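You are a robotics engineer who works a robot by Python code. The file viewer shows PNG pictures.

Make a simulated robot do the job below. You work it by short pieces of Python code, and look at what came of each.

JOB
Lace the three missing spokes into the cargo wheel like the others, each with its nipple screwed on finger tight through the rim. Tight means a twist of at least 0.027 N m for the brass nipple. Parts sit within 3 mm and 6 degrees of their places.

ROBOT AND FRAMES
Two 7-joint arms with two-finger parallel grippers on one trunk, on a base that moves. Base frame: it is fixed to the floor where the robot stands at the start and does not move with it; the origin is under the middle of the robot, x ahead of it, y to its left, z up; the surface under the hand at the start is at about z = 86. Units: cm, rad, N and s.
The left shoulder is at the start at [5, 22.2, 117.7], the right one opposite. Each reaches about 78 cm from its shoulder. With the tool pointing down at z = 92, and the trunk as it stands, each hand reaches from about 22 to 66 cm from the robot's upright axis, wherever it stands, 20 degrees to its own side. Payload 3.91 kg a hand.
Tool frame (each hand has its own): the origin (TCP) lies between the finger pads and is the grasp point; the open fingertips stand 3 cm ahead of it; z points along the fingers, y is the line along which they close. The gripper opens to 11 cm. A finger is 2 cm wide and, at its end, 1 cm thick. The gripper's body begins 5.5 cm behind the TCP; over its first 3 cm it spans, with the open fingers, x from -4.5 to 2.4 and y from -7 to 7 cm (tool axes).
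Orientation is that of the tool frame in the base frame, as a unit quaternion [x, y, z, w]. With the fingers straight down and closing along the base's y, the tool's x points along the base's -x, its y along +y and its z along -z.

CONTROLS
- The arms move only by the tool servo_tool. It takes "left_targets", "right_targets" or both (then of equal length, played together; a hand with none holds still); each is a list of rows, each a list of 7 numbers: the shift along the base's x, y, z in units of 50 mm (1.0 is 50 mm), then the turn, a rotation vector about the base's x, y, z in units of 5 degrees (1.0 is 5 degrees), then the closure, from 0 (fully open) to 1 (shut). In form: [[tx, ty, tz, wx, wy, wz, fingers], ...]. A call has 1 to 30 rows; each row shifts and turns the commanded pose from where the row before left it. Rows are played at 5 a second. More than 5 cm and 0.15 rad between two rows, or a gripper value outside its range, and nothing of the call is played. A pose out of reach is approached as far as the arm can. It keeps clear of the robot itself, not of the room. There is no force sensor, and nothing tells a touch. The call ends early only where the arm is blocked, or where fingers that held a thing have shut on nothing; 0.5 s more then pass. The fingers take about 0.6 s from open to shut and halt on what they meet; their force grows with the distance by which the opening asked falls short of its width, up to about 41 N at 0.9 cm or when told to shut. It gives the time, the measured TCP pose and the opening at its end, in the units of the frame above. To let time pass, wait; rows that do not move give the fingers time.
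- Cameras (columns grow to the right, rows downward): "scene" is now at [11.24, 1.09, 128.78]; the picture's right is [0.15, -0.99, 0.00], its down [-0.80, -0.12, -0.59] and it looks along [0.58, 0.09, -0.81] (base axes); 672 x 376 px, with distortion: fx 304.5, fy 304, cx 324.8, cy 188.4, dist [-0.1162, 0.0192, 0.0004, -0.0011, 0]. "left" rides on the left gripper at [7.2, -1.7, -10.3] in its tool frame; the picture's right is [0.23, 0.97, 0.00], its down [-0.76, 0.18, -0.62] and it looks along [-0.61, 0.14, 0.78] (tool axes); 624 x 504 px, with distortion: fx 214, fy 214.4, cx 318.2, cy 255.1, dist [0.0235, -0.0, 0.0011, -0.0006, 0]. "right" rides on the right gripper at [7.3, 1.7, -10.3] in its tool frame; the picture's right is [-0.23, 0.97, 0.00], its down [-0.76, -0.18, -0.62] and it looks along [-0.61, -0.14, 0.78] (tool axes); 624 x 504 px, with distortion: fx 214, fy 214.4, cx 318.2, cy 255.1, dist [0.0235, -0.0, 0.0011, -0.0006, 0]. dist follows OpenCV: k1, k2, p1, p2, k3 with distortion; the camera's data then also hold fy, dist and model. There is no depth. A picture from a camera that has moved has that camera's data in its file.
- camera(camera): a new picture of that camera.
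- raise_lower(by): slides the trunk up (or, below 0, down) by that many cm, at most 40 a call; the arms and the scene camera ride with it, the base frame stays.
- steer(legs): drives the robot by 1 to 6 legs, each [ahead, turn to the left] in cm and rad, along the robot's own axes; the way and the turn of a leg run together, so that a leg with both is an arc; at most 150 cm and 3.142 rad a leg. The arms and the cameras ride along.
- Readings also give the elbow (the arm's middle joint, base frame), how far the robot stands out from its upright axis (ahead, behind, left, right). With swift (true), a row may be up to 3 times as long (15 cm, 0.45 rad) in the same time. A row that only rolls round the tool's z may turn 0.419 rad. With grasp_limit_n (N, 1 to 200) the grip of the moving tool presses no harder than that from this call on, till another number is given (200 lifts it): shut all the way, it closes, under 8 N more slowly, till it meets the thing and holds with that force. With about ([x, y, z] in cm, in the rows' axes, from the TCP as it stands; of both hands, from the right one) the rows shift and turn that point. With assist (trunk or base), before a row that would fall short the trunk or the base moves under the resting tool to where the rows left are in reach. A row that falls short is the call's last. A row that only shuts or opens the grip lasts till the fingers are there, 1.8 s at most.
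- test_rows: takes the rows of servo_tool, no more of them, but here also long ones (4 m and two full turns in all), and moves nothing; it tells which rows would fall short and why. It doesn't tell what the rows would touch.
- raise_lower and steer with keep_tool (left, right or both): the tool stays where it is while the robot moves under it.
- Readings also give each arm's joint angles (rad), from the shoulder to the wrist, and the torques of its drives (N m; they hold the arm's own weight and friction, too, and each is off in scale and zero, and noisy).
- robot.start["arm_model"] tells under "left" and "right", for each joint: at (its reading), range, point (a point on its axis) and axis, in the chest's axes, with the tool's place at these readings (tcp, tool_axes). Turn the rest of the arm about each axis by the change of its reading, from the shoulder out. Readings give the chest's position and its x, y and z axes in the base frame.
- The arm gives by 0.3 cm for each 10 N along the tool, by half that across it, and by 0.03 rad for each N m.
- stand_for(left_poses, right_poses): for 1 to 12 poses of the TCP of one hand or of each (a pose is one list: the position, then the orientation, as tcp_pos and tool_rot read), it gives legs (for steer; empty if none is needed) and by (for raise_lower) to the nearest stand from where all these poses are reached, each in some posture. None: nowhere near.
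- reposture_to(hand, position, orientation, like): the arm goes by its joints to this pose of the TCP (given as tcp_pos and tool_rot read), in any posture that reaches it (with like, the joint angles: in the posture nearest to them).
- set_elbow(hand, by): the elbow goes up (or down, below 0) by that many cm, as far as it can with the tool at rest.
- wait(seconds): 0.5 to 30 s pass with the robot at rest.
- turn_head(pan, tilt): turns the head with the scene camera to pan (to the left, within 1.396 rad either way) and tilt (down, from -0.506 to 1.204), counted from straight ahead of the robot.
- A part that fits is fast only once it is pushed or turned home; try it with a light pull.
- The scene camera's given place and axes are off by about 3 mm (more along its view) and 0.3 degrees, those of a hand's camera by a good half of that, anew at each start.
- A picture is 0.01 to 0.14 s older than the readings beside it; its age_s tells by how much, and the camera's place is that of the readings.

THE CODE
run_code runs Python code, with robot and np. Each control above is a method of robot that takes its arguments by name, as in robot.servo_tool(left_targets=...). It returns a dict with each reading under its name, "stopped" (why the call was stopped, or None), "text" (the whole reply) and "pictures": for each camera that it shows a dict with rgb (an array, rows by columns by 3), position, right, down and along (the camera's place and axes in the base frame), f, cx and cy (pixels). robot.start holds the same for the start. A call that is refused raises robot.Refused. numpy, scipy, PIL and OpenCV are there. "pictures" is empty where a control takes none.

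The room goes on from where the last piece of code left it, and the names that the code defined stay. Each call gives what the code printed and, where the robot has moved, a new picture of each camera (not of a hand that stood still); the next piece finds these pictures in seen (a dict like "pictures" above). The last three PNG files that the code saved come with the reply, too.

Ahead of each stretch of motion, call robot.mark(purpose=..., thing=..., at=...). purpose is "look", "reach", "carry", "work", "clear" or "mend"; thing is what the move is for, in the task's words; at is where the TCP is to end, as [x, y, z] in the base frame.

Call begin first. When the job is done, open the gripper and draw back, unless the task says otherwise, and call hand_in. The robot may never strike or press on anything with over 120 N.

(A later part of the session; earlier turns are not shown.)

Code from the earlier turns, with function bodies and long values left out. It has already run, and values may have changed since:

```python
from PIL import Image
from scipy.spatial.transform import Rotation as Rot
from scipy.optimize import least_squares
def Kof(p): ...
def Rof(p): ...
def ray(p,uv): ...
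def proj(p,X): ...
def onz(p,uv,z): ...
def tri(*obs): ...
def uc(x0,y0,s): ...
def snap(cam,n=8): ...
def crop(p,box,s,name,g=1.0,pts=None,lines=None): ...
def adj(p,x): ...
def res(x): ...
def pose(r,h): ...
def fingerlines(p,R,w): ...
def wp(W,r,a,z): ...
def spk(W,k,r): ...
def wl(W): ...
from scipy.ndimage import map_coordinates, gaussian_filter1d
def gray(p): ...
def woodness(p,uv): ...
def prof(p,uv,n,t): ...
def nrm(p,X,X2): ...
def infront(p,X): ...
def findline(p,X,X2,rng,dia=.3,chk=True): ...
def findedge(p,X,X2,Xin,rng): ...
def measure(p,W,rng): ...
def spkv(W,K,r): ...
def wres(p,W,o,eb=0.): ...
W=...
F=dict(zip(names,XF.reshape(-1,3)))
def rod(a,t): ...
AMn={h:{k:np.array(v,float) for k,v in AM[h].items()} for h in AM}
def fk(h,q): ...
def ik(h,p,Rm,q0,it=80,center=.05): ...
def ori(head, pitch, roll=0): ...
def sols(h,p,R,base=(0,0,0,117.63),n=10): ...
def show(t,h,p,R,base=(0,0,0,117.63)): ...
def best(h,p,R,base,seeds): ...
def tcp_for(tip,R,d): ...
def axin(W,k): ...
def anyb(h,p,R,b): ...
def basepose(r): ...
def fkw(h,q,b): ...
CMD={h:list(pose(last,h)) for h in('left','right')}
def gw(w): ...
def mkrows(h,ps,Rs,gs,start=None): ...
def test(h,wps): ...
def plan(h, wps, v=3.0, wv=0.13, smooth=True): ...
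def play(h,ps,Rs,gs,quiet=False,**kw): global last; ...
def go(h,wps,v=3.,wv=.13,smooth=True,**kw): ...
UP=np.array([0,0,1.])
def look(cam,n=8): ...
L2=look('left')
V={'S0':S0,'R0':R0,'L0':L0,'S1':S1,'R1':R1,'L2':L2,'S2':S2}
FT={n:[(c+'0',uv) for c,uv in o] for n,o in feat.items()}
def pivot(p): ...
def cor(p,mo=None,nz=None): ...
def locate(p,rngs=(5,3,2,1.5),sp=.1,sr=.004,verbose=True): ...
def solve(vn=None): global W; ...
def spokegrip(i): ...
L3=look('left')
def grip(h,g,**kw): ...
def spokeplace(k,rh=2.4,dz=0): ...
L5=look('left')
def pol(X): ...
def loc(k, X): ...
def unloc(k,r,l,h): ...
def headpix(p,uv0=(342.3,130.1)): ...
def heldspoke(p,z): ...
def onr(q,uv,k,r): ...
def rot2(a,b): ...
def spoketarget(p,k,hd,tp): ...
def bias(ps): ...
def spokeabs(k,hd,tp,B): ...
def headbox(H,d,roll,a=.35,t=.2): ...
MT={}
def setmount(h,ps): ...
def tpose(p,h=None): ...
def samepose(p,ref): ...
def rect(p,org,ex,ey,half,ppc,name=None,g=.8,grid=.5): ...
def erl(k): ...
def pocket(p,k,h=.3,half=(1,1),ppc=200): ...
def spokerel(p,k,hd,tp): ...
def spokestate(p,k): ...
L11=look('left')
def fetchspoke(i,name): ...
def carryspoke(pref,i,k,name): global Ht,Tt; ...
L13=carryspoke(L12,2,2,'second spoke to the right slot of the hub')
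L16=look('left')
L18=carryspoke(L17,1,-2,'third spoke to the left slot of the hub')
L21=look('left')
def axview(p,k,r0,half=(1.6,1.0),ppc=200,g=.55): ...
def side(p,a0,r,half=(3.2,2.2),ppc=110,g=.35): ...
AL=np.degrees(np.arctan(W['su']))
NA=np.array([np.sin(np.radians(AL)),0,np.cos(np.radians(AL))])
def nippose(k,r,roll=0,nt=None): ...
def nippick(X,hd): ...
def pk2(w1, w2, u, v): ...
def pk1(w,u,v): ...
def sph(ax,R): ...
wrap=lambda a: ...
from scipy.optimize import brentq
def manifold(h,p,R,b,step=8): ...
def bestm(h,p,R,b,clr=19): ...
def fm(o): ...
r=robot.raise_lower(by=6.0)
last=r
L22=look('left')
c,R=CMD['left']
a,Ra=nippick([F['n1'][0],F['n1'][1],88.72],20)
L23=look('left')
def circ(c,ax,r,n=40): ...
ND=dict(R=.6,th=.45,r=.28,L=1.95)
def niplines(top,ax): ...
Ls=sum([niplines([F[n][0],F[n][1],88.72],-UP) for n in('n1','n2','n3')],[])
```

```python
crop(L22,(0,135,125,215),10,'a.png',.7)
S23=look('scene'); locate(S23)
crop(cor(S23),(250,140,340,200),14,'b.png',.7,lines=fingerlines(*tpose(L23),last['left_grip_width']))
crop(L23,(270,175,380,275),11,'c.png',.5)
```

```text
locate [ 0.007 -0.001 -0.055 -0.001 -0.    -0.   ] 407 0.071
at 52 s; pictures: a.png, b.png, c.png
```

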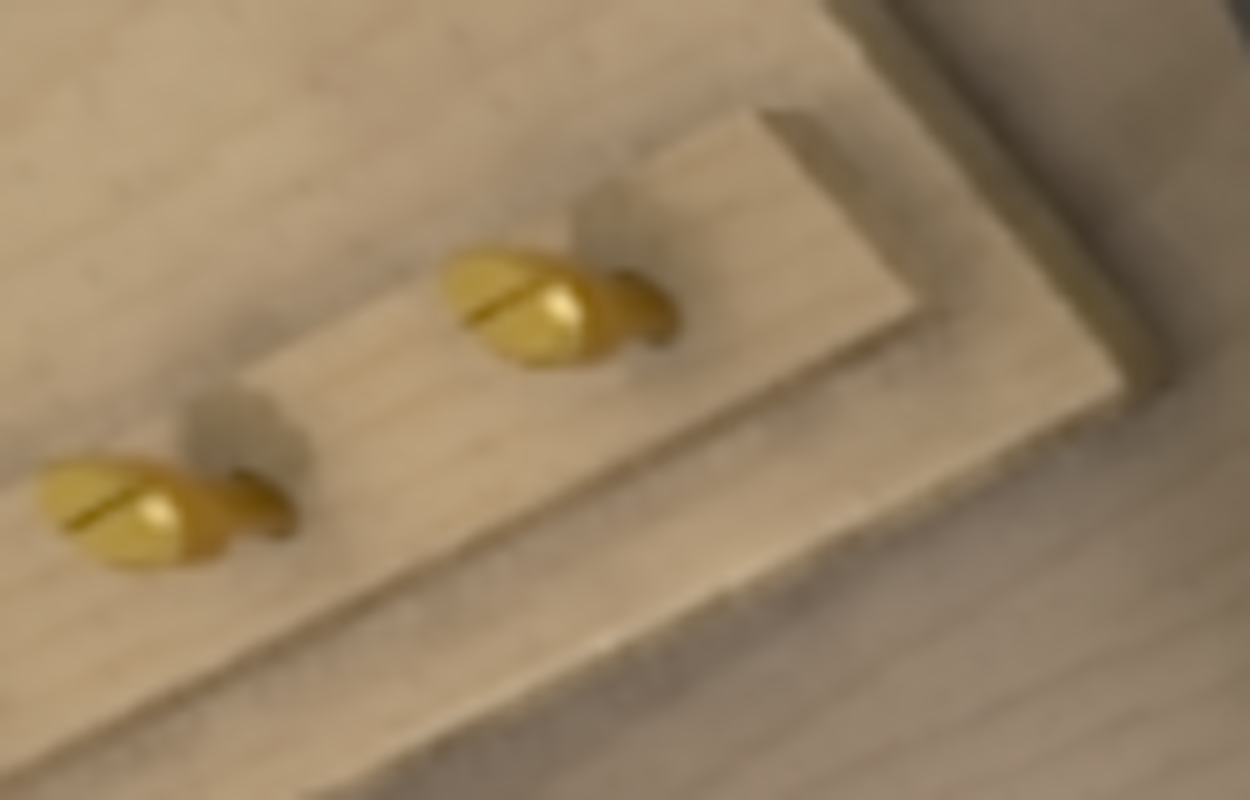

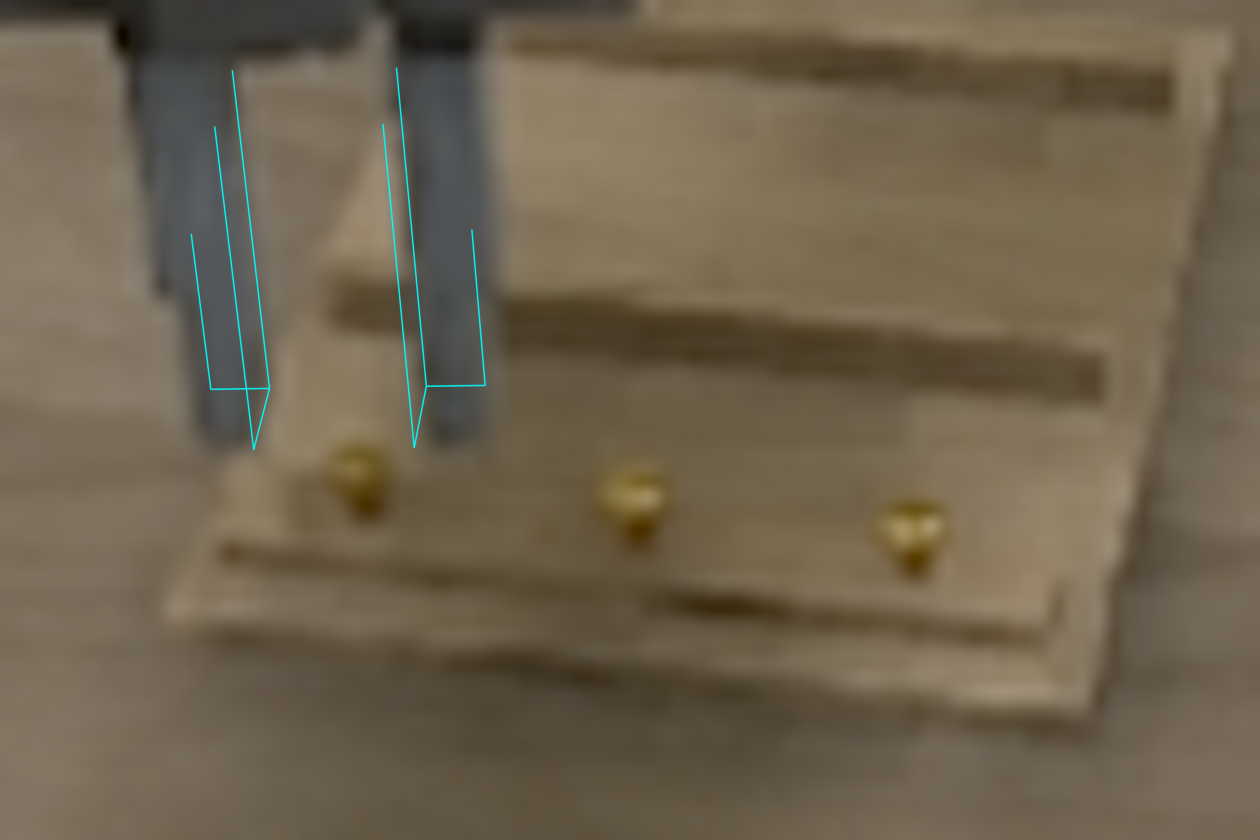

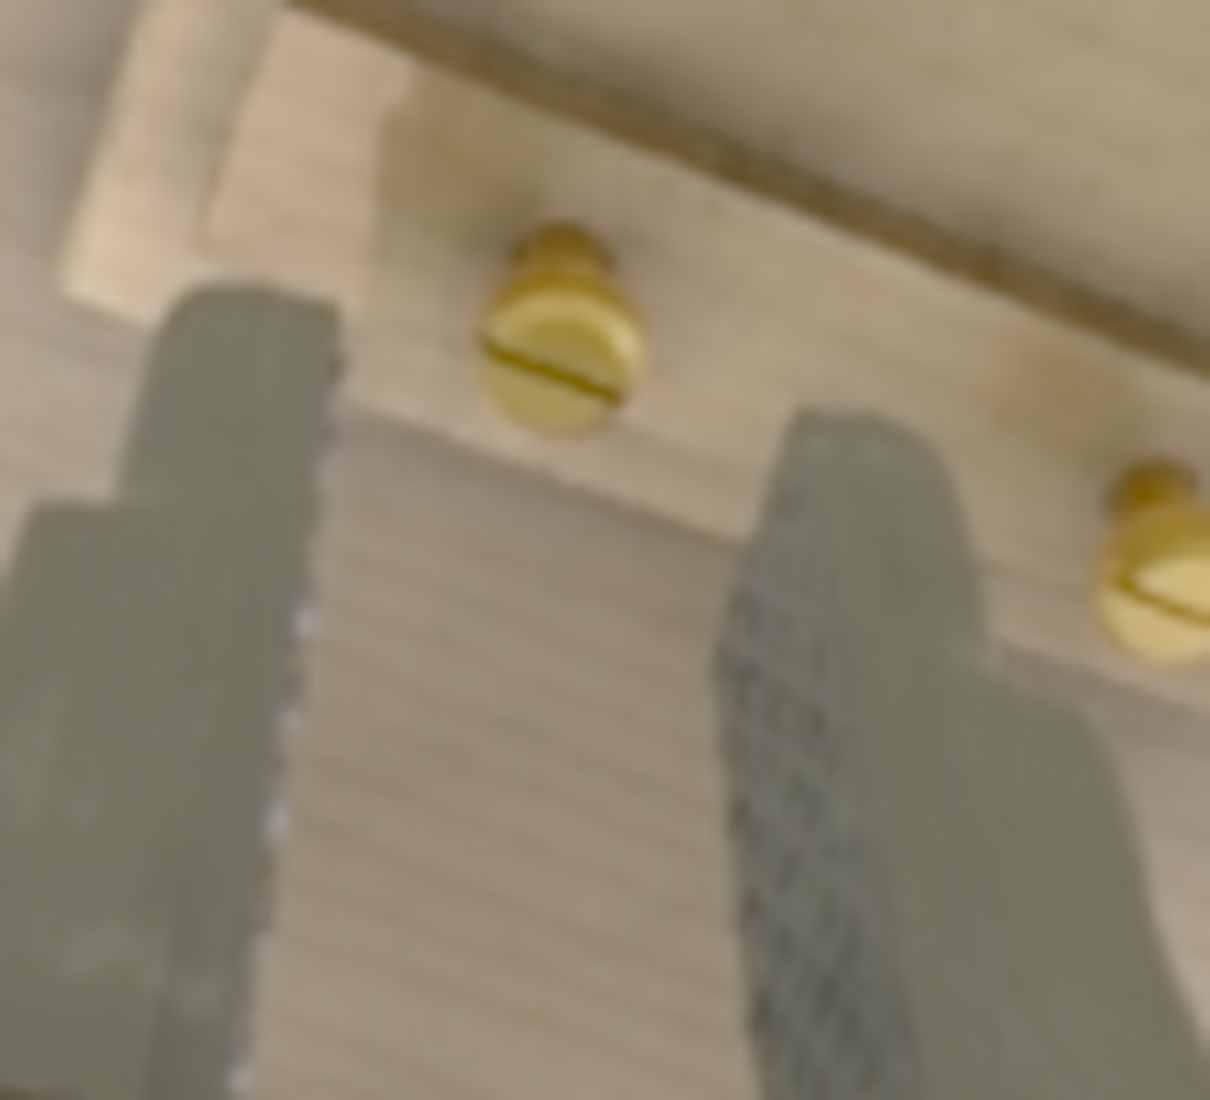

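```python
V.update(L22=L22,L23=L23,S23=S23)
a_=uc(0,135,10); b_=uc(275,165,6.5); c_=uc(230,190,11); d_=uc(270,175,11); e_=uc(250,140,14)
FT['s2']=[('L22',a_(102,509)),('L23',b_(660,423)),('L2',c_(212,826))]
FT['s3']=[('L22',a_(503,301)),('L23',b_(977,542)),('L2',c_(715,908))]
FT['b1'].append(('L22',a_(917,302))); FT['y2'].append(('L22',a_(1124,388))); FT['y2'].append(('S23',e_(1090,703)))
FT['b2']=[('L22',a_(755,110)),('L23',b_(1142,476)),('L2',c_(968,790))]
FT['y1']+=[('L23',d_(60,290)),('S23',e_(163,614))]
solve()
for n in('s2','s3','b1','b2','y1','y2'): print(n,F[n],[ (proj(cor(V[c]),F[n])[0]-uv).round(1).tolist() for c,uv in FT[n]])
zt=(F['s2'][2]+F['s3'][2])/2; F['s1']=onz(cor(L23),d_(553,373),zt); print(F['s1'])
setmount('left',[L2,L3,L5,L11,L13,L16,L18,L21,L22,L23]); print(MT['left'][0])
t,R=tpose(L23); print('dev',t-CMD['left'][0],'nipple top in tool',R.inv().apply(F['s1']-t))
def axv(p,X,ax,half=(1.5,.9),ppc=200,g=.7):
    v=X-cor(p)['position']; e=np.cross(v,ax); e/=np.linalg.norm(e)
    print('view angle',np.degrees(np.arccos(abs(v@ax)/np.linalg.norm(v))).round(1))
    return rect(p,X+.5*ax,ax,e,half,ppc,g=g)
Image.fromarray(np.vstack([np.hstack([axv(L22,F['s2'],-UP),axv(L22,F['s3'],-UP)]),np.hstack([axv(L23,F['s1'],-UP),axv(L23,F['s3'],-UP)])])).save('a.png')
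```

```text
{'cx': 59.7088, 'cy': -6.6247, 'phi': 3.3159, 'zu': 95.3227, 'su': 0.1475, 'zl': 90.5818, 'sl': -0.1481, 'ri': 14.537, 'ro': 15.7918, 'zt': 94.7797, 'zb': 91.1732}
sd [0.033 0.033 0.001 0.091 0.001 0.092 0.001 0.017 0.019 0.091 0.091]
{'scene': array([ 0.347,  0.082,  0.26 , -0.003,  0.005,  0.001]), 'left': array([ 0.021, -0.039,  0.166, -0.002, -0.   , -0.001]), 'right': array([ 0.082,  0.214, -0.239, -0.003,  0.002,  0.002])} {'scene': np.float64(-0.10759710974777517), 'left': np.float64(-0.2516732086300815), 'right': np.float64(-0.26657661593816234)}
sd [0.067 0.077 0.094 0.001 0.001 0.001 0.031 0.053 0.082 0.001 0.001 0.001 0.064 0.082 0.094 0.002 0.001 0.001]
{'S0': [-0.008, 0.015, 0.02, -0.0, -0.0, -0.0], 'R0': [-0.043, 0.001, 0.064, 0.002, -0.001, 0.0], 'L0': [-0.002, 0.02, 0.063, 0.002, -0.0, 0.001], 'S1': [0.006, -0.013, -0.002, -0.0, 0.0, 0.0], 'R1': [0.048, -0.008, -0.021, -0.001, -0.001, 0.0], 'L2': [-0.027, -0.011, -0.012, -0.001, 0.002, -0.0], 'S2': [0.011, -0.004, -0.012, -0.0, 0.0, -0.0], 'L5': [-0.037, 0.018, 0.019, 0.001, 0.0, 0.0], 'L3': [0.036, -0.037, 0.081, -0.002, 0.001, -0.0], 'L11': [-0.007, 0.046, -0.005, -0.001, -0.0, -0.001], 'L16': [-0.004, -0.005, 0.008, 0.002, -0.001, -0.001], 'L21': [0.044, -0.071, 0.031, 0.001, -0.001, 0.001], 'L13': [-0.011, 0.001, 0.029, 0.003, -0.001, 0.0], 'L18': [-0.014, -0.04, -0.081, 0.001, -0.001, 0.0], 'L22': [-0.016, 0.096, -0.082, 0.001, -0.0, 0.001], 'L23': [0.017, 0.0, -0.086, -0.002, 0.001, 0.0], 'S23': [0.007, -0.007, -0.014, -0.0, 0.0, 0.0]}
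s2 [61.189 25.458 88.829] [[-0.1, 0.5], [0.1, 0.0], [0.2, -0.2]]
s3 [62.043 20.733 88.836] [[-0.0, 0.4], [0.2, 0.1], [-0.0, -0.4]]
b1 [61.487 18.178 87.582] [[-0.0, -0.0], [0.1, 0.1], [0.1, -0.0], [-0.0, 0.0]]
b2 [63.417 18.567 87.477] [[0.0, -0.2], [-0.1, 0.3], [-0.0, -0.2]]
y1 [57.674 32.863 86.815] [[-0.4, 0.2], [-0.3, 0.0], [0.1, 0.0], [0.0, 0.3], [0.1, -0.0], [-0.1, -0.4]]
y2 [60.438 17.217 86.831] [[-0.2, -0.3], [-0.2, 0.4], [0.4, 0.9], [-0.2, 0.3], [-0.3, 0.2], [0.7, -0.5], [-0.6, 0.5]]
[60.333 30.173 88.833]
[-0.057 -0.562 12.588]
dev [-0.062  0.088  0.048] nipple top in tool [0.404 0.087 4.027]
view angle 49.1
view angle 44.4
view angle 34.7
view angle 49.6
at 52 s; pictures: a.png
```

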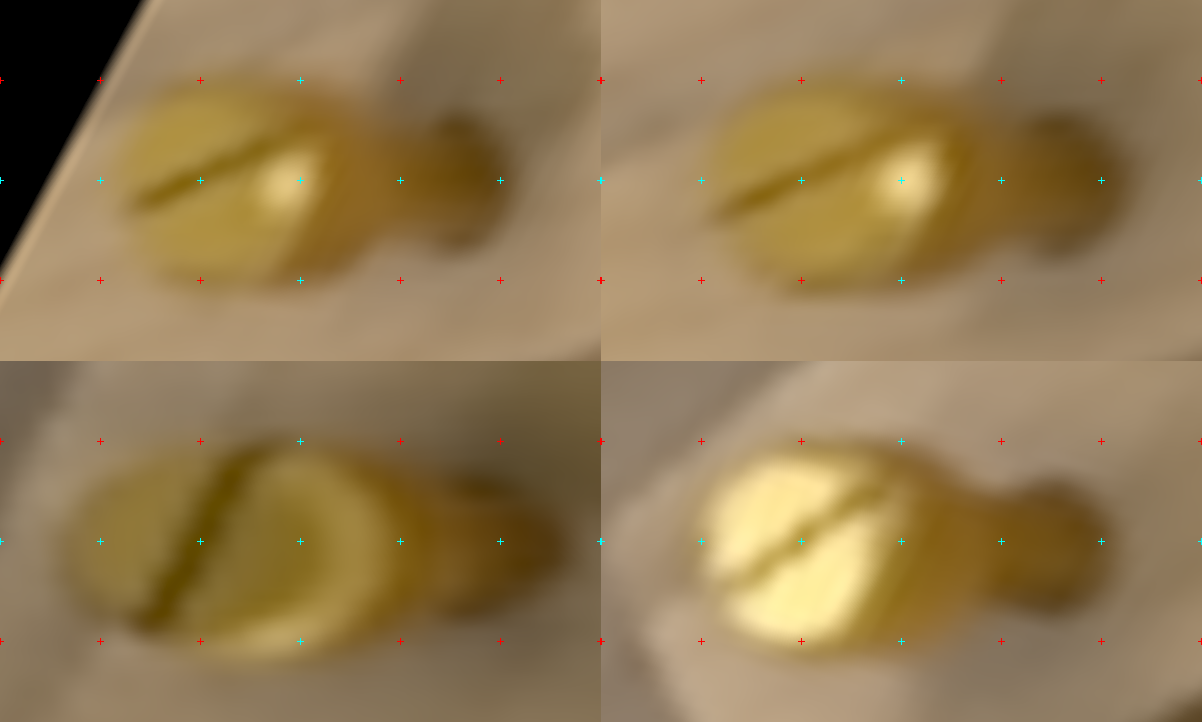

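```python
ND.update(R=.55,th=.5,L=2.0)
NT=np.array([0.1,0.06,2.42])
t,R=tpose(L23); d=F['s1']-(t+R.apply(NT)); c,Rc=CMD['left']
go('left',[(c+d,Rc,gw(2.0),.6)])
L24=look('left')
def cmdview(p):
    # the picture with the camera put at the commanded pose
    h=p['cam']; c,R=p['cmd'][h]; t,Rm=MT[h]; Rq=R*Rm.inv(); q=dict(p); q['position']=c-Rq.apply(t); q['right'],q['down'],q['along']=Rq.as_matrix().T; return q
def toolview(p):
    t,Rm=MT[p['cam']]; Rq=Rm.inv(); q=dict(p); q['position']=-Rq.apply(t); q['right'],q['down'],q['along']=Rq.as_matrix().T; return q
I3=Rot.identity()
def inhand(p,name='a.png',box=(285,170,355,250),s=9,g=.6,extra=[]):
    w=p['rd'][p['cam']+'_grip_width']
    a=np.hstack([crop(toolview(p),box,s,None,g,lines=l) for l in(None,niplines(NT,NA)+fingerlines(np.array([0,NT[1],0]),I3,w)+extra)])
    if name: Image.fromarray(a).save(name)
    return a
inhand(L24);
```

```text
left t 53.4 pos [60.67 30.26 91.29] err [0.052 0.035 0.097] [ 0.17  0.15 -0.03] w 2.16 q [1.189, 1.009, -1.395, 0.935, 1.58, -1.452, -2.546] tq [10.85, 3.92, 4.81, -0.33, 0.0, -0.07, -0.01] chest [0.02, 0.01, 123.31]
at 53 s; pictures: scene, left, a.png
```

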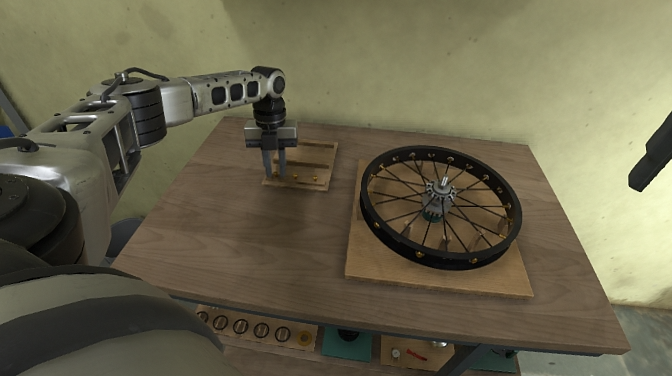

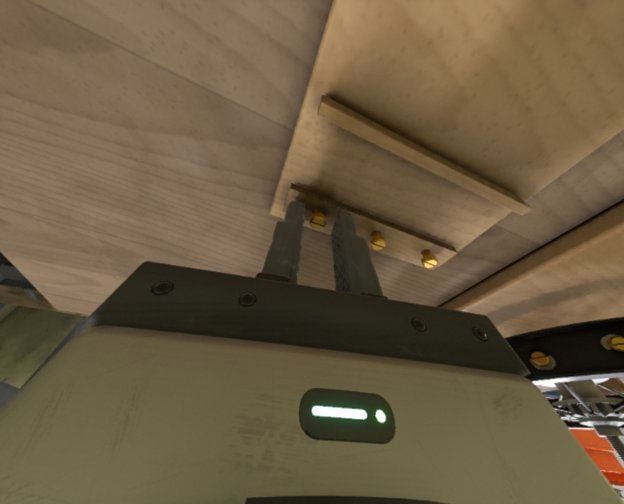

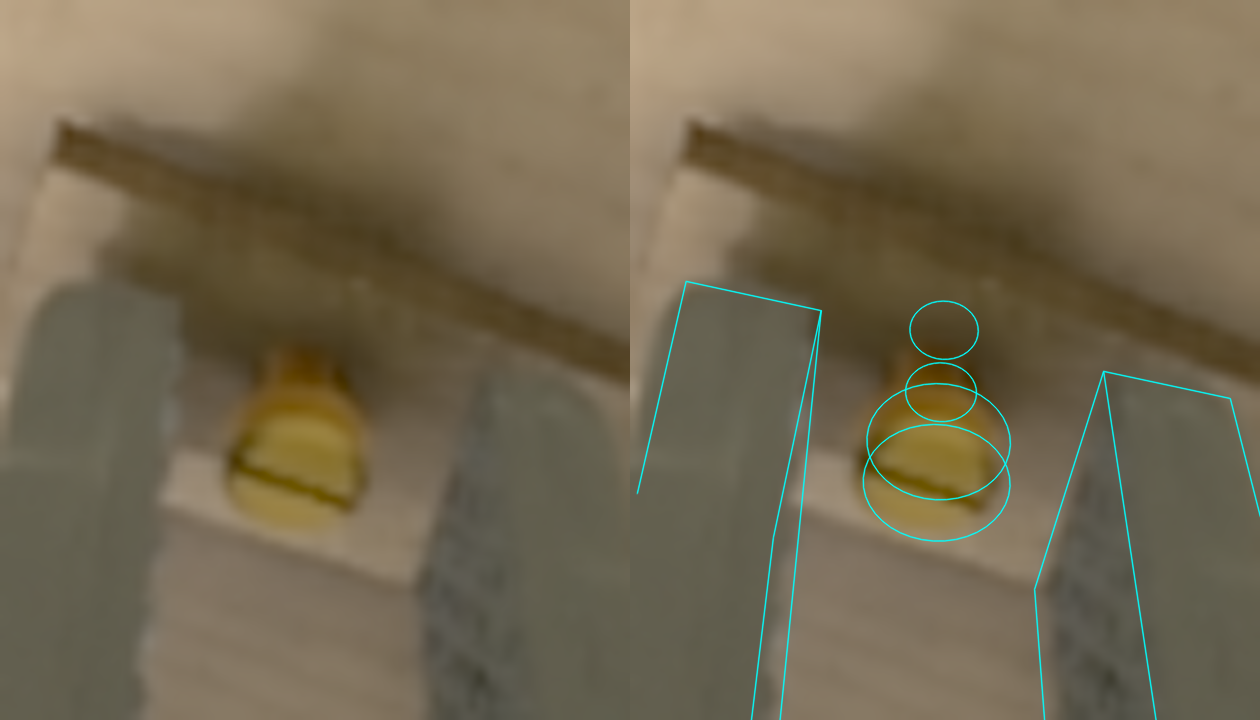

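```python
c,Rc=CMD['left']; c2=c+Rc.apply([0,-.07,0])
play('left',[c2,c2],[Rc,Rc],[1.,1.],grasp_limit_n=15)
L25=look('left'); inhand(L25);
```

```text
left t 54.8 pos [60.58 30.34 91.37] err [-0.014  0.049  0.177] [ 0.19  0.04 -0.03] w 0.96 q [1.189, 1.011, -1.395, 0.939, 1.58, -1.454, -2.546] tq [11.31, 4.44, 4.76, -0.33, 0.02, -0.1, 0.05] chest [0.02, 0.01, 123.31]
at 55 s; pictures: scene, left, a.png
```

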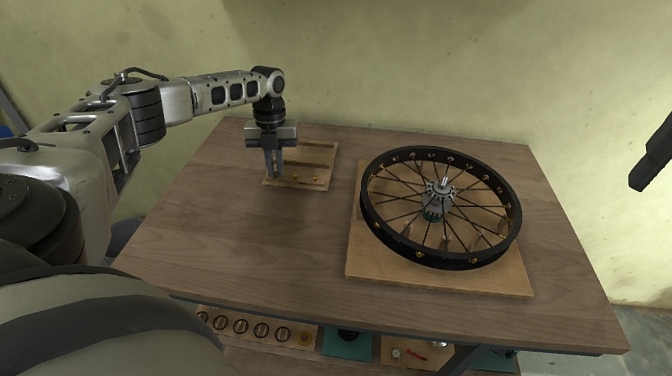

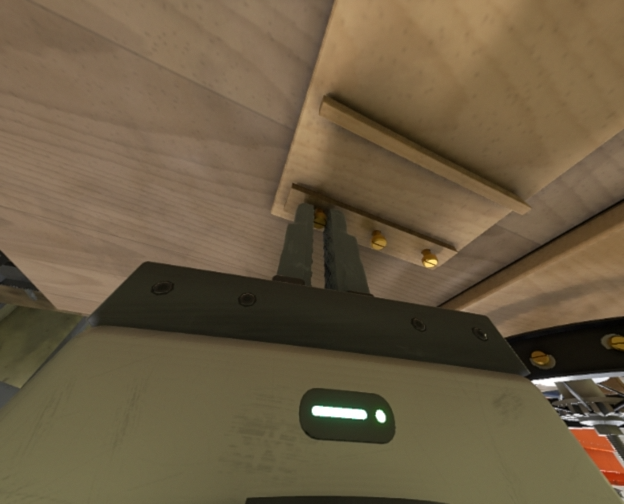

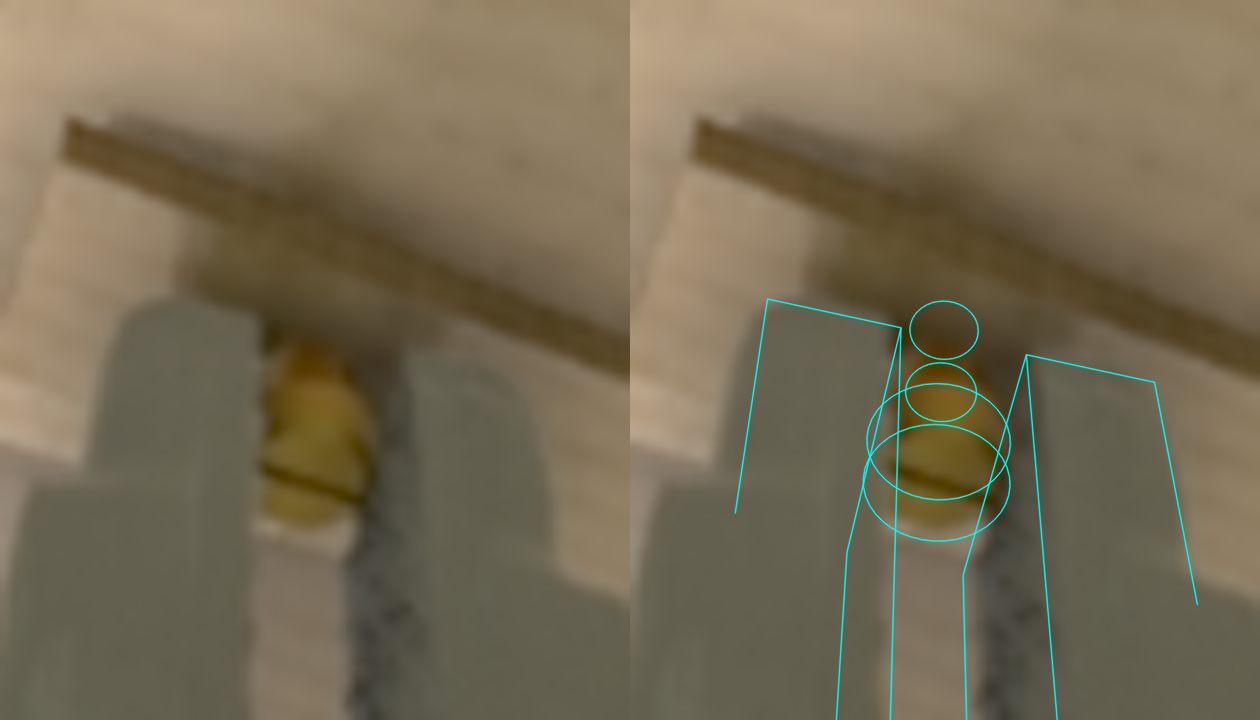

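```python
a,Ra=CMD['left']; k=-2; e,Re=nippose(k,20); e2,_=nippose(k,17.9)
w=[(a+1.5*UP,Ra,None,.75),(a+[-1,0,5],Ra,None,2),((a+e)/2+[-2,2,7],Rot.concatenate([Ra,Re]).mean()),(e+1.2*UP,Re),(e2,Re,None,.9)]
print(test('left',w))
robot.mark(purpose='carry',thing='first nipple to the left rim hole',at=nippose(k,15.8)[0].tolist())
go('left',w)
PRESENT=[k for k in range(20) if k not in(0,2,18)]
L26=look('left'); locate(L26); print('dev',tpose(L26)[0]-CMD['left'][0]); inhand(L26);
crop(cor(L26),(120,70,560,300),3,'b.png',.6,lines=wl(W))
```

```text
every row is in reach
left t 60.1 pos [41.48  2.32 92.73] err [ 0.007 -0.021  0.148] [ 0.12  0.14 -0.06] w 0.95 q [0.658, 0.862, -1.829, 2.044, -1.129, -1.429, -1.131] tq [6.53, 4.21, 4.03, 3.69, -0.84, -0.36, 0.06] chest [0.01, -0.01, 123.33]
locate [ 0.049 -0.062 -0.186  0.001 -0.003  0.001] 181 0.188
dev [ 0.091 -0.066 -0.057]
at 60 s; pictures: scene, left, a.png, b.png
```

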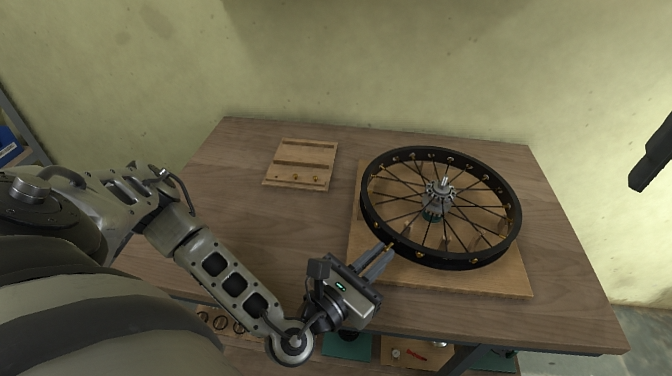

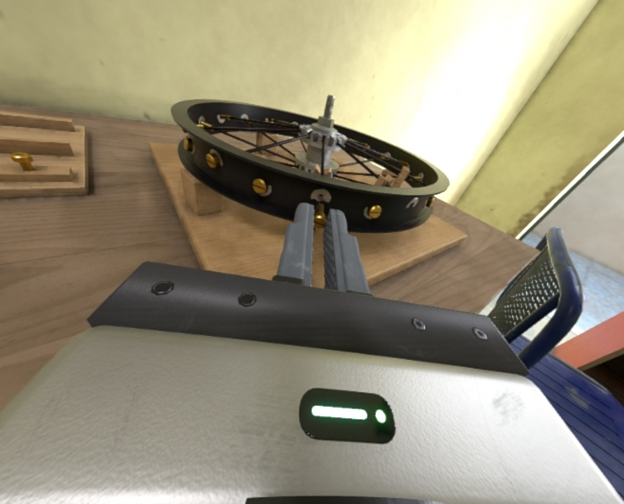

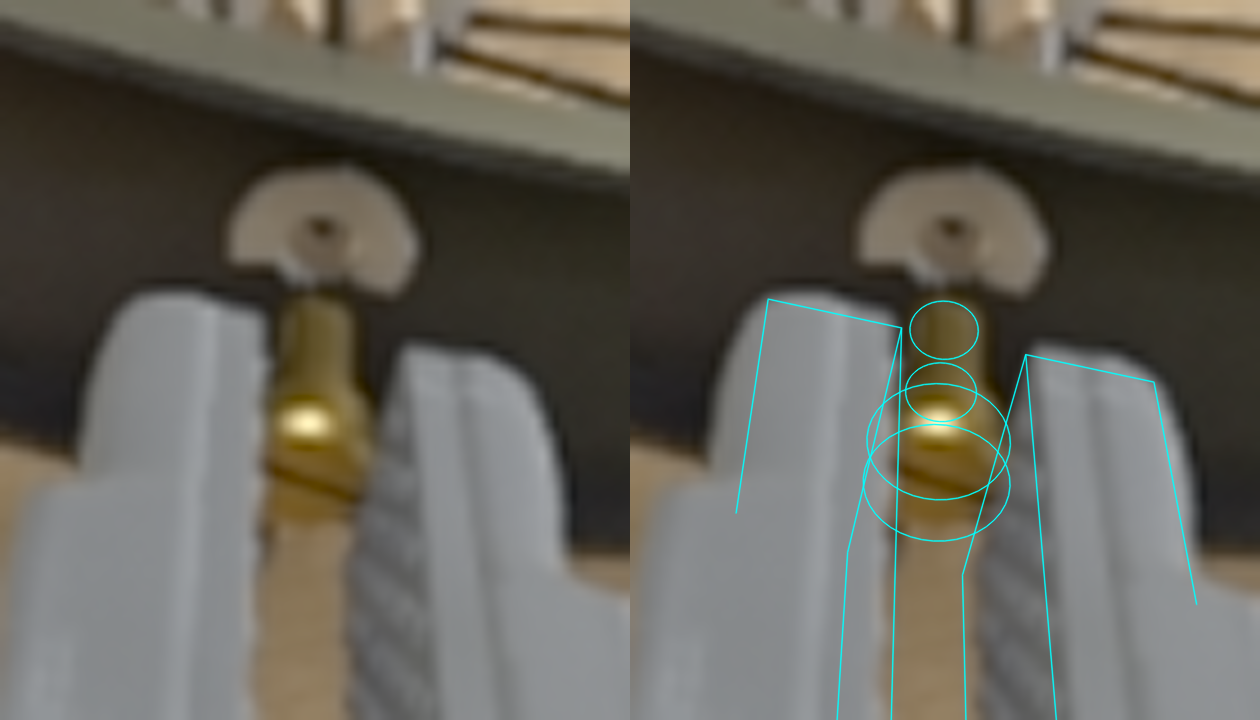

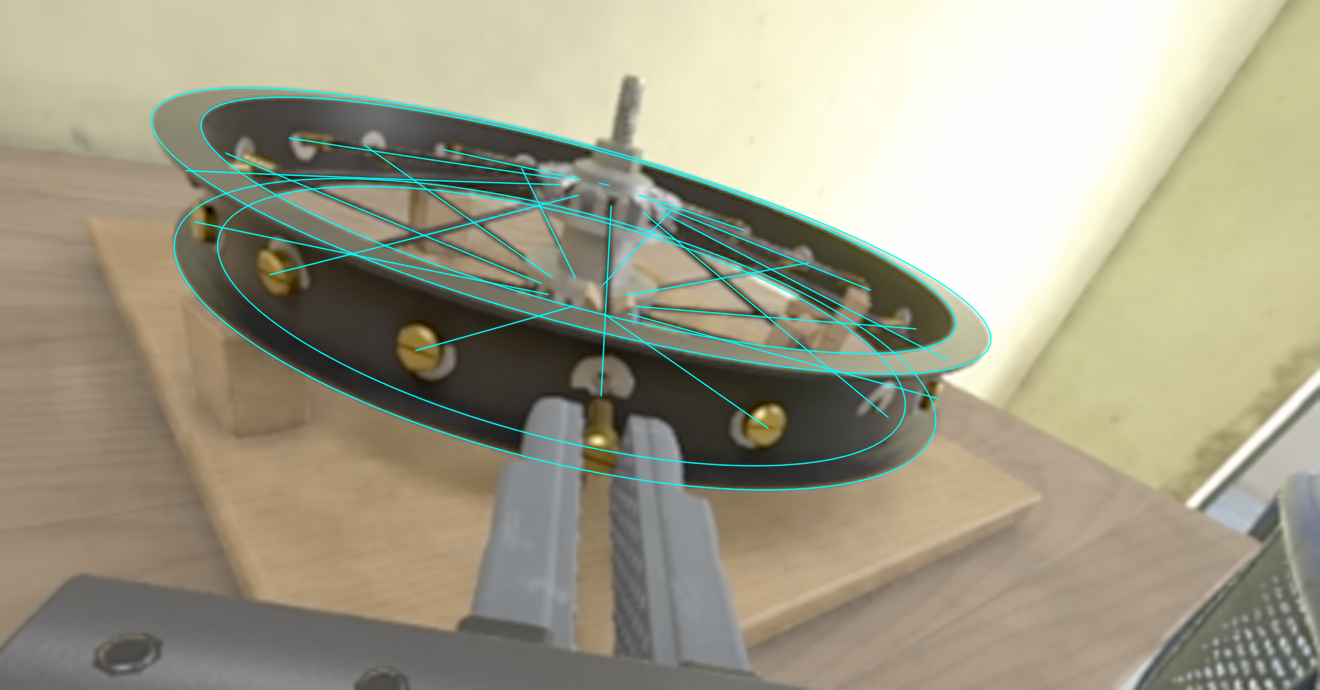

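```python
def holelines(k,r0=14.8): return [circ(spk(W,k,r0),axin(W,k),.35),circ(spk(W,k,r0),axin(W,k),.8),circ(spk(W,k,14.33),axin(W,k),.14)]
def nipstate(p,k,nt=None):
    t,R=tpose(p); nt=NT if nt is None else nt; l=loc(k,t+R.apply([nt,nt+2*NA])); print('top/tip',l.ravel(),'dev',(loc(k,t+R.apply(nt))-loc(k,p['cmd'][p['cam']][0]+p['cmd'][p['cam']][1].apply(nt)))[0]); return l
nipstate(L26,-2)
q=cor(L26); ims=[]
for kk in(-4,-3,-2,-1):
    u=np.round(proj(q,spk(W,kk,15))[0]).astype(int); bx=(u[0]-16,u[1]-16,u[0]+16,u[1]+16)
    ls=holelines(kk) if kk==-2 else holelines(kk)[1:2]+niplines(spk(W,kk,15.3),axin(W,kk))[:2]
    ims.append(np.vstack([crop(q,bx,11,None,.7),crop(q,bx,11,None,.7,lines=ls,pts=[spk(W,kk,15.3)] if kk!=-2 else None)]))
Image.fromarray(np.hstack(ims)).save('a.png')
S26=look('scene'); locate(S26); t,R=tpose(L26)
Image.fromarray(np.hstack([crop(cor(S26),(365,225,415,275),14,None,.6,lines=l) for l in(None,niplines(t+R.apply(NT),R.apply(NA))+holelines(-2))])).save('b.png')
```

```text
top/tip [17.789  0.011 -0.071 15.811  0.005 -0.069] dev [-0.111  0.011 -0.071]
locate [ 0.009 -0.014 -0.043 -0.    -0.     0.   ] 406 0.072
at 60 s; pictures: a.png, b.png
```

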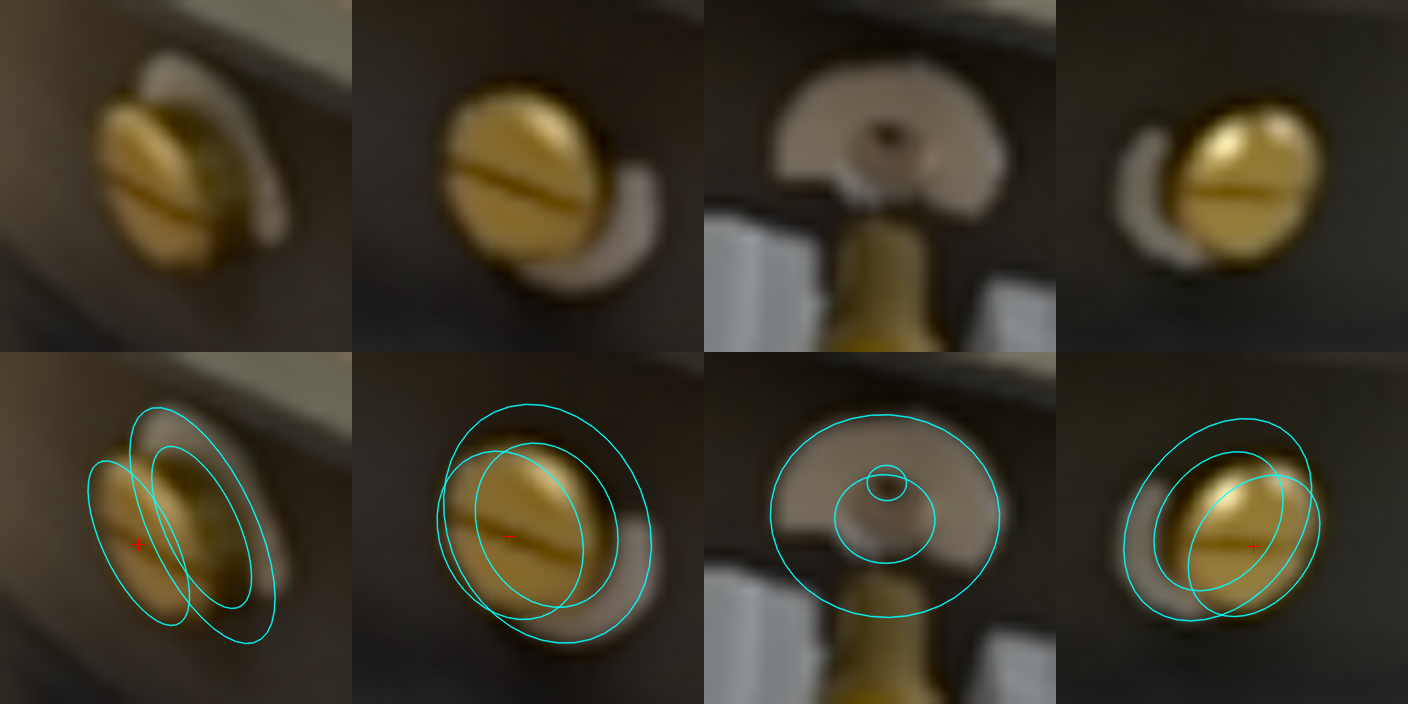

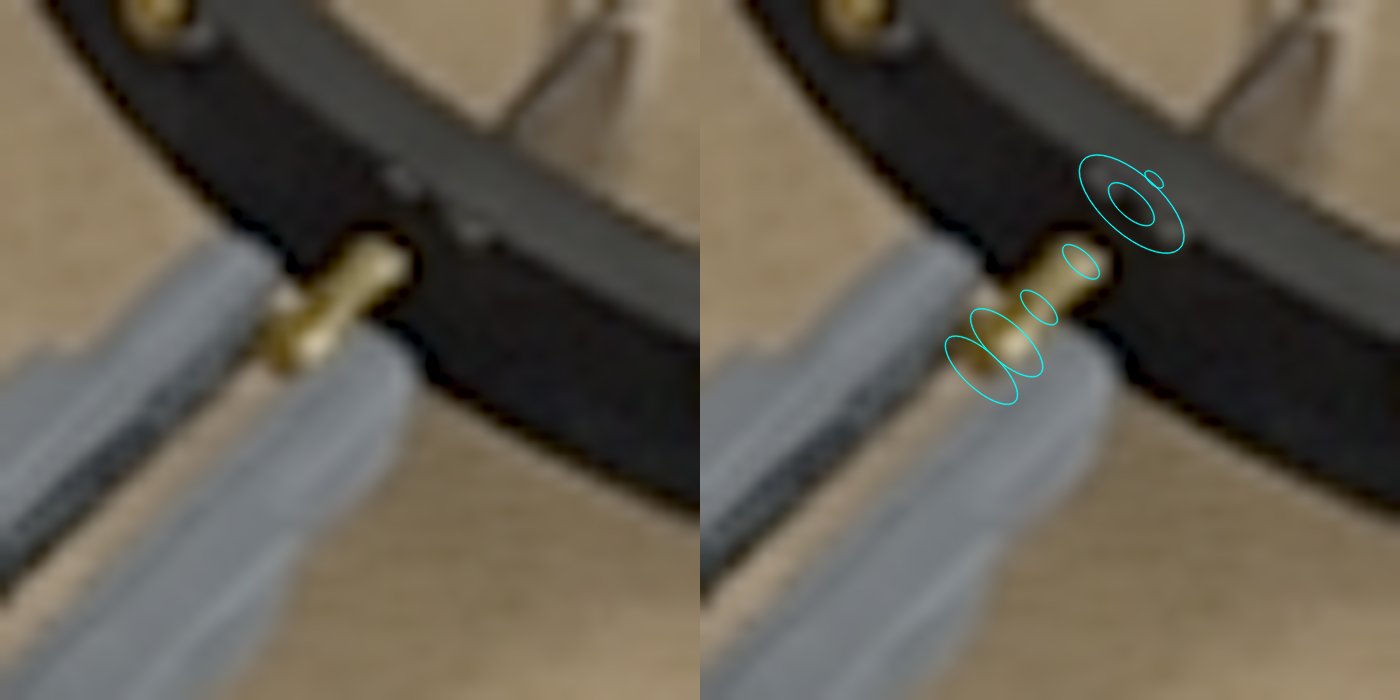

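```python
ND.update(L=1.9,th=.47)
def frame(k):
    ax=axin(W,k); l=erl(k)[1]; u=np.cross(l,ax); u*=np.sign(u[2]); return ax,l,u
def arcfit(q,c,l,u,rad,angs,rng=.25,sign=-1):
    rr=np.arange(rad-rng-.15,rad+rng+.15,.005); pts=[]
    for a in np.radians(angs):
        d=np.cos(a)*l+np.sin(a)*u; uv=proj(q,c+rr[:,None]*d); pr=map_coordinates(gray(q),[uv[:,1],uv[:,0]],order=3)
        g=gaussian_filter1d(pr,7,order=1)*sign; j=np.argmax(np.where(np.abs(rr-rad)<rng,g,-1e9)); pts.append([rr[j]*np.cos(a),rr[j]*np.sin(a)])
    pts=np.array(pts); s=least_squares(lambda x:np.r_[(np.hypot(*(pts-x[:2]).T)-x[2])/.02,(x[2]-rad)/.02],[0,0,rad],loss='cauchy'); return s.x
def eyelet(p,k):
    ax,l,u=frame(k); return arcfit(cor(p),spk(W,k,14.76),l,u,.8,np.arange(0,181,5))
def niptip(p,k):
    ax,l,u=frame(k); t,R=tpose(p); return arcfit(cor(p),t+R.apply(NT+ND['L']*NA),l,u,.28,np.arange(0,181,10),.15)
print('eyelet',eyelet(L26,-2),'tip',niptip(L26,-2))
def shift(h,k,dr,dl=0,dh=0):
    ax,l,u=frame(k); return CMD[h][0]-ax*dr/np.cos(np.radians(AL))+l*dl+UP*dh
go('left',[(shift('left',-2,-.85,.02,.03),CMD['left'][1],None,.3)],smooth=False)
L27=look('left'); locate(L27); nipstate(L27,-2); print('eyelet',eyelet(L27,-2),'tip',niptip(L27,-2))
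def view(p,k,name='a.png'):
    t,R=tpose(p); ex=[R.inv().apply(x-t) for x in holelines(k,14.76)]; return inhand(p,name,extra=ex)
view(L27,-2);
```

```text
eyelet [ 0.029 -0.011  0.793] tip [0.011 0.079 0.286]
left t 61.0 pos [42.18  1.99 92.71] err [-0.049  0.04  -0.027] [ 0.12  0.14 -0.06] w 0.95 q [0.67, 0.855, -1.817, 2.03, -1.112, -1.414, -1.131] tq [6.63, 3.93, 3.79, 3.23, -0.92, -0.35, 0.05] chest [0.01, -0.01, 123.34]
locate [-0.042 -0.026 -0.169  0.001 -0.002  0.002] 181 0.154
top/tip [16.956 -0.011 -0.144 14.978 -0.016 -0.145] dev [-0.094 -0.031 -0.174]
eyelet [0.    0.006 0.803] tip [ 0.039 -0.013  0.253]
at 61 s; pictures: scene, left, a.png
```

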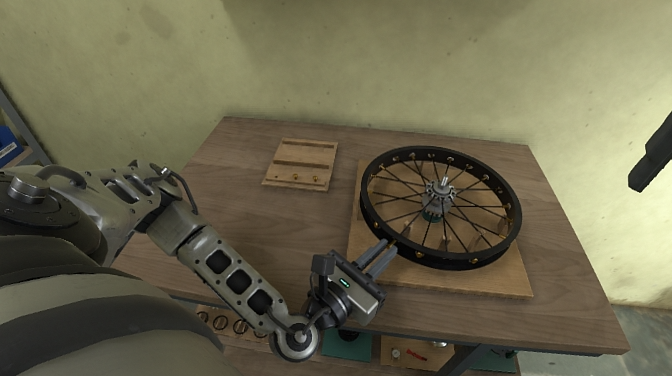

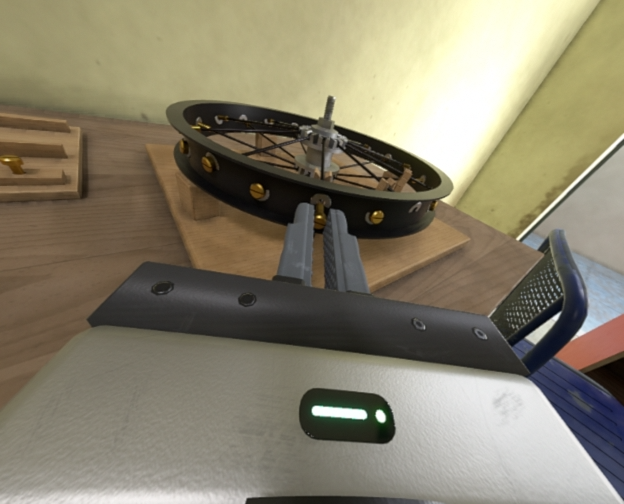

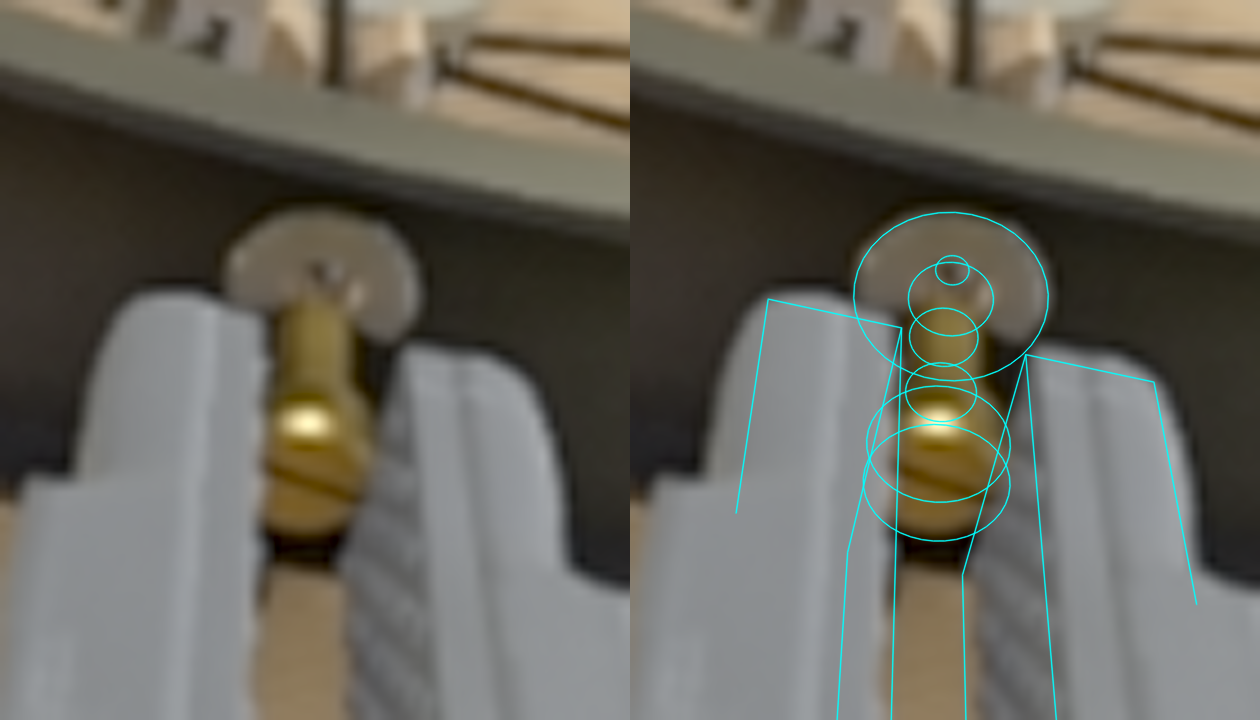

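```python
Rn=CMD['left'][1]
go('left',[(shift('left',-2,-.08,.01,.09),Rn,None,.07),(shift('left',-2,-.55,.01,.09),Rn,None,.16)],smooth=False)
L28=look('left'); locate(L28); nipstate(L28,-2); print('eyelet',eyelet(L28,-2)); view(L28,-2);
```

```text
left t 62.2 pos [42.59  1.72 92.93] err [-0.128  0.02   0.022] [ 0.12  0.14 -0.06] w 0.95 q [0.677, 0.853, -1.81, 2.028, -1.1, -1.403, -1.134] tq [6.73, 2.97, 4.45, 2.83, -0.87, -0.34, 0.03] chest [0.01, -0.01, 123.34]
locate [ 0.061 -0.167 -0.027  0.001 -0.001  0.002] 192 0.163
top/tip [16.516  0.023 -0.022 14.537  0.018 -0.022] dev [ 0.016 -0.007 -0.142]
eyelet [ 0.019 -0.048  0.824]
at 62 s; pictures: scene, left, a.png
```

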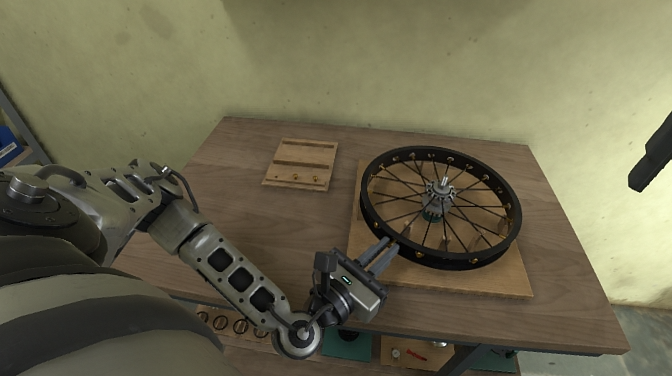

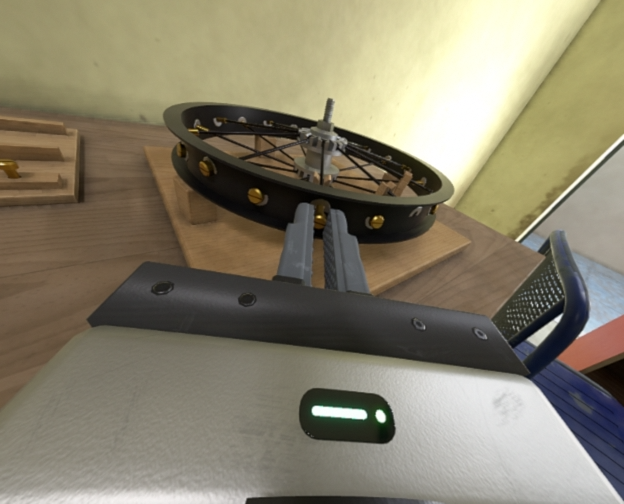

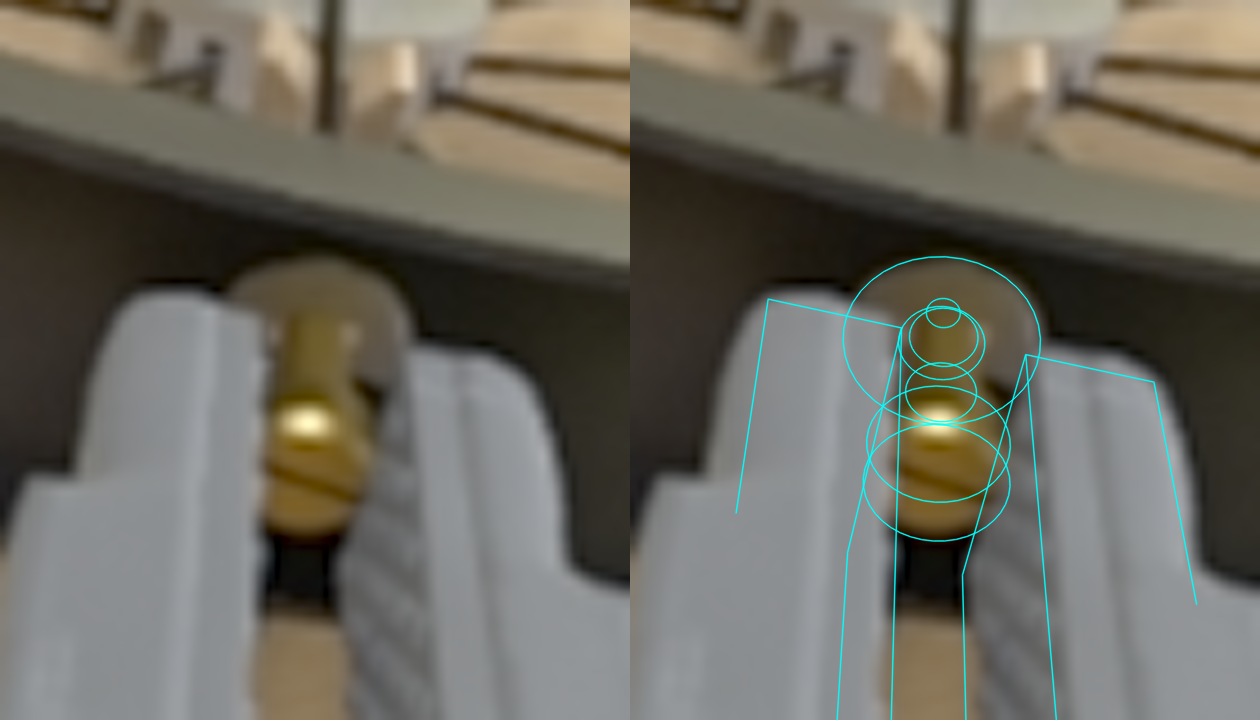

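```python
S28=look('scene')
go('left',[(shift('left',-2,-.45,0,-.03),Rn,None,.13)],smooth=False)
L29=look('left'); locate(L29); nipstate(L29,-2); view(L29,-2);
S29=look('scene')
Image.fromarray(np.hstack([crop(p,(365,190,445,275),8,None,.6) for p in(S28,S29)])).save('b.png')
Image.fromarray(np.hstack([crop(p,(290,120,350,200),10,None,.7) for p in(L28,L29)])).save('c.png')
```

```text
left t 63.3 pos [43.13  1.55 92.87] err [ 0.007  0.048 -0.075] [ 0.12  0.14 -0.06] w 0.95 q [0.684, 0.85, -1.801, 2.019, -1.089, -1.393, -1.133] tq [7.04, 2.85, 3.79, 2.99, -0.88, -0.35, 0.08] chest [0.01, -0.01, 123.34]
locate [ 0.067 -0.039 -0.044  0.003 -0.004  0.003] 197 0.136
top/tip [16.014  0.002 -0.022 14.035 -0.006 -0.024] dev [-0.036 -0.028 -0.112]
at 63 s; pictures: scene, left, a.png, b.png, c.png
```

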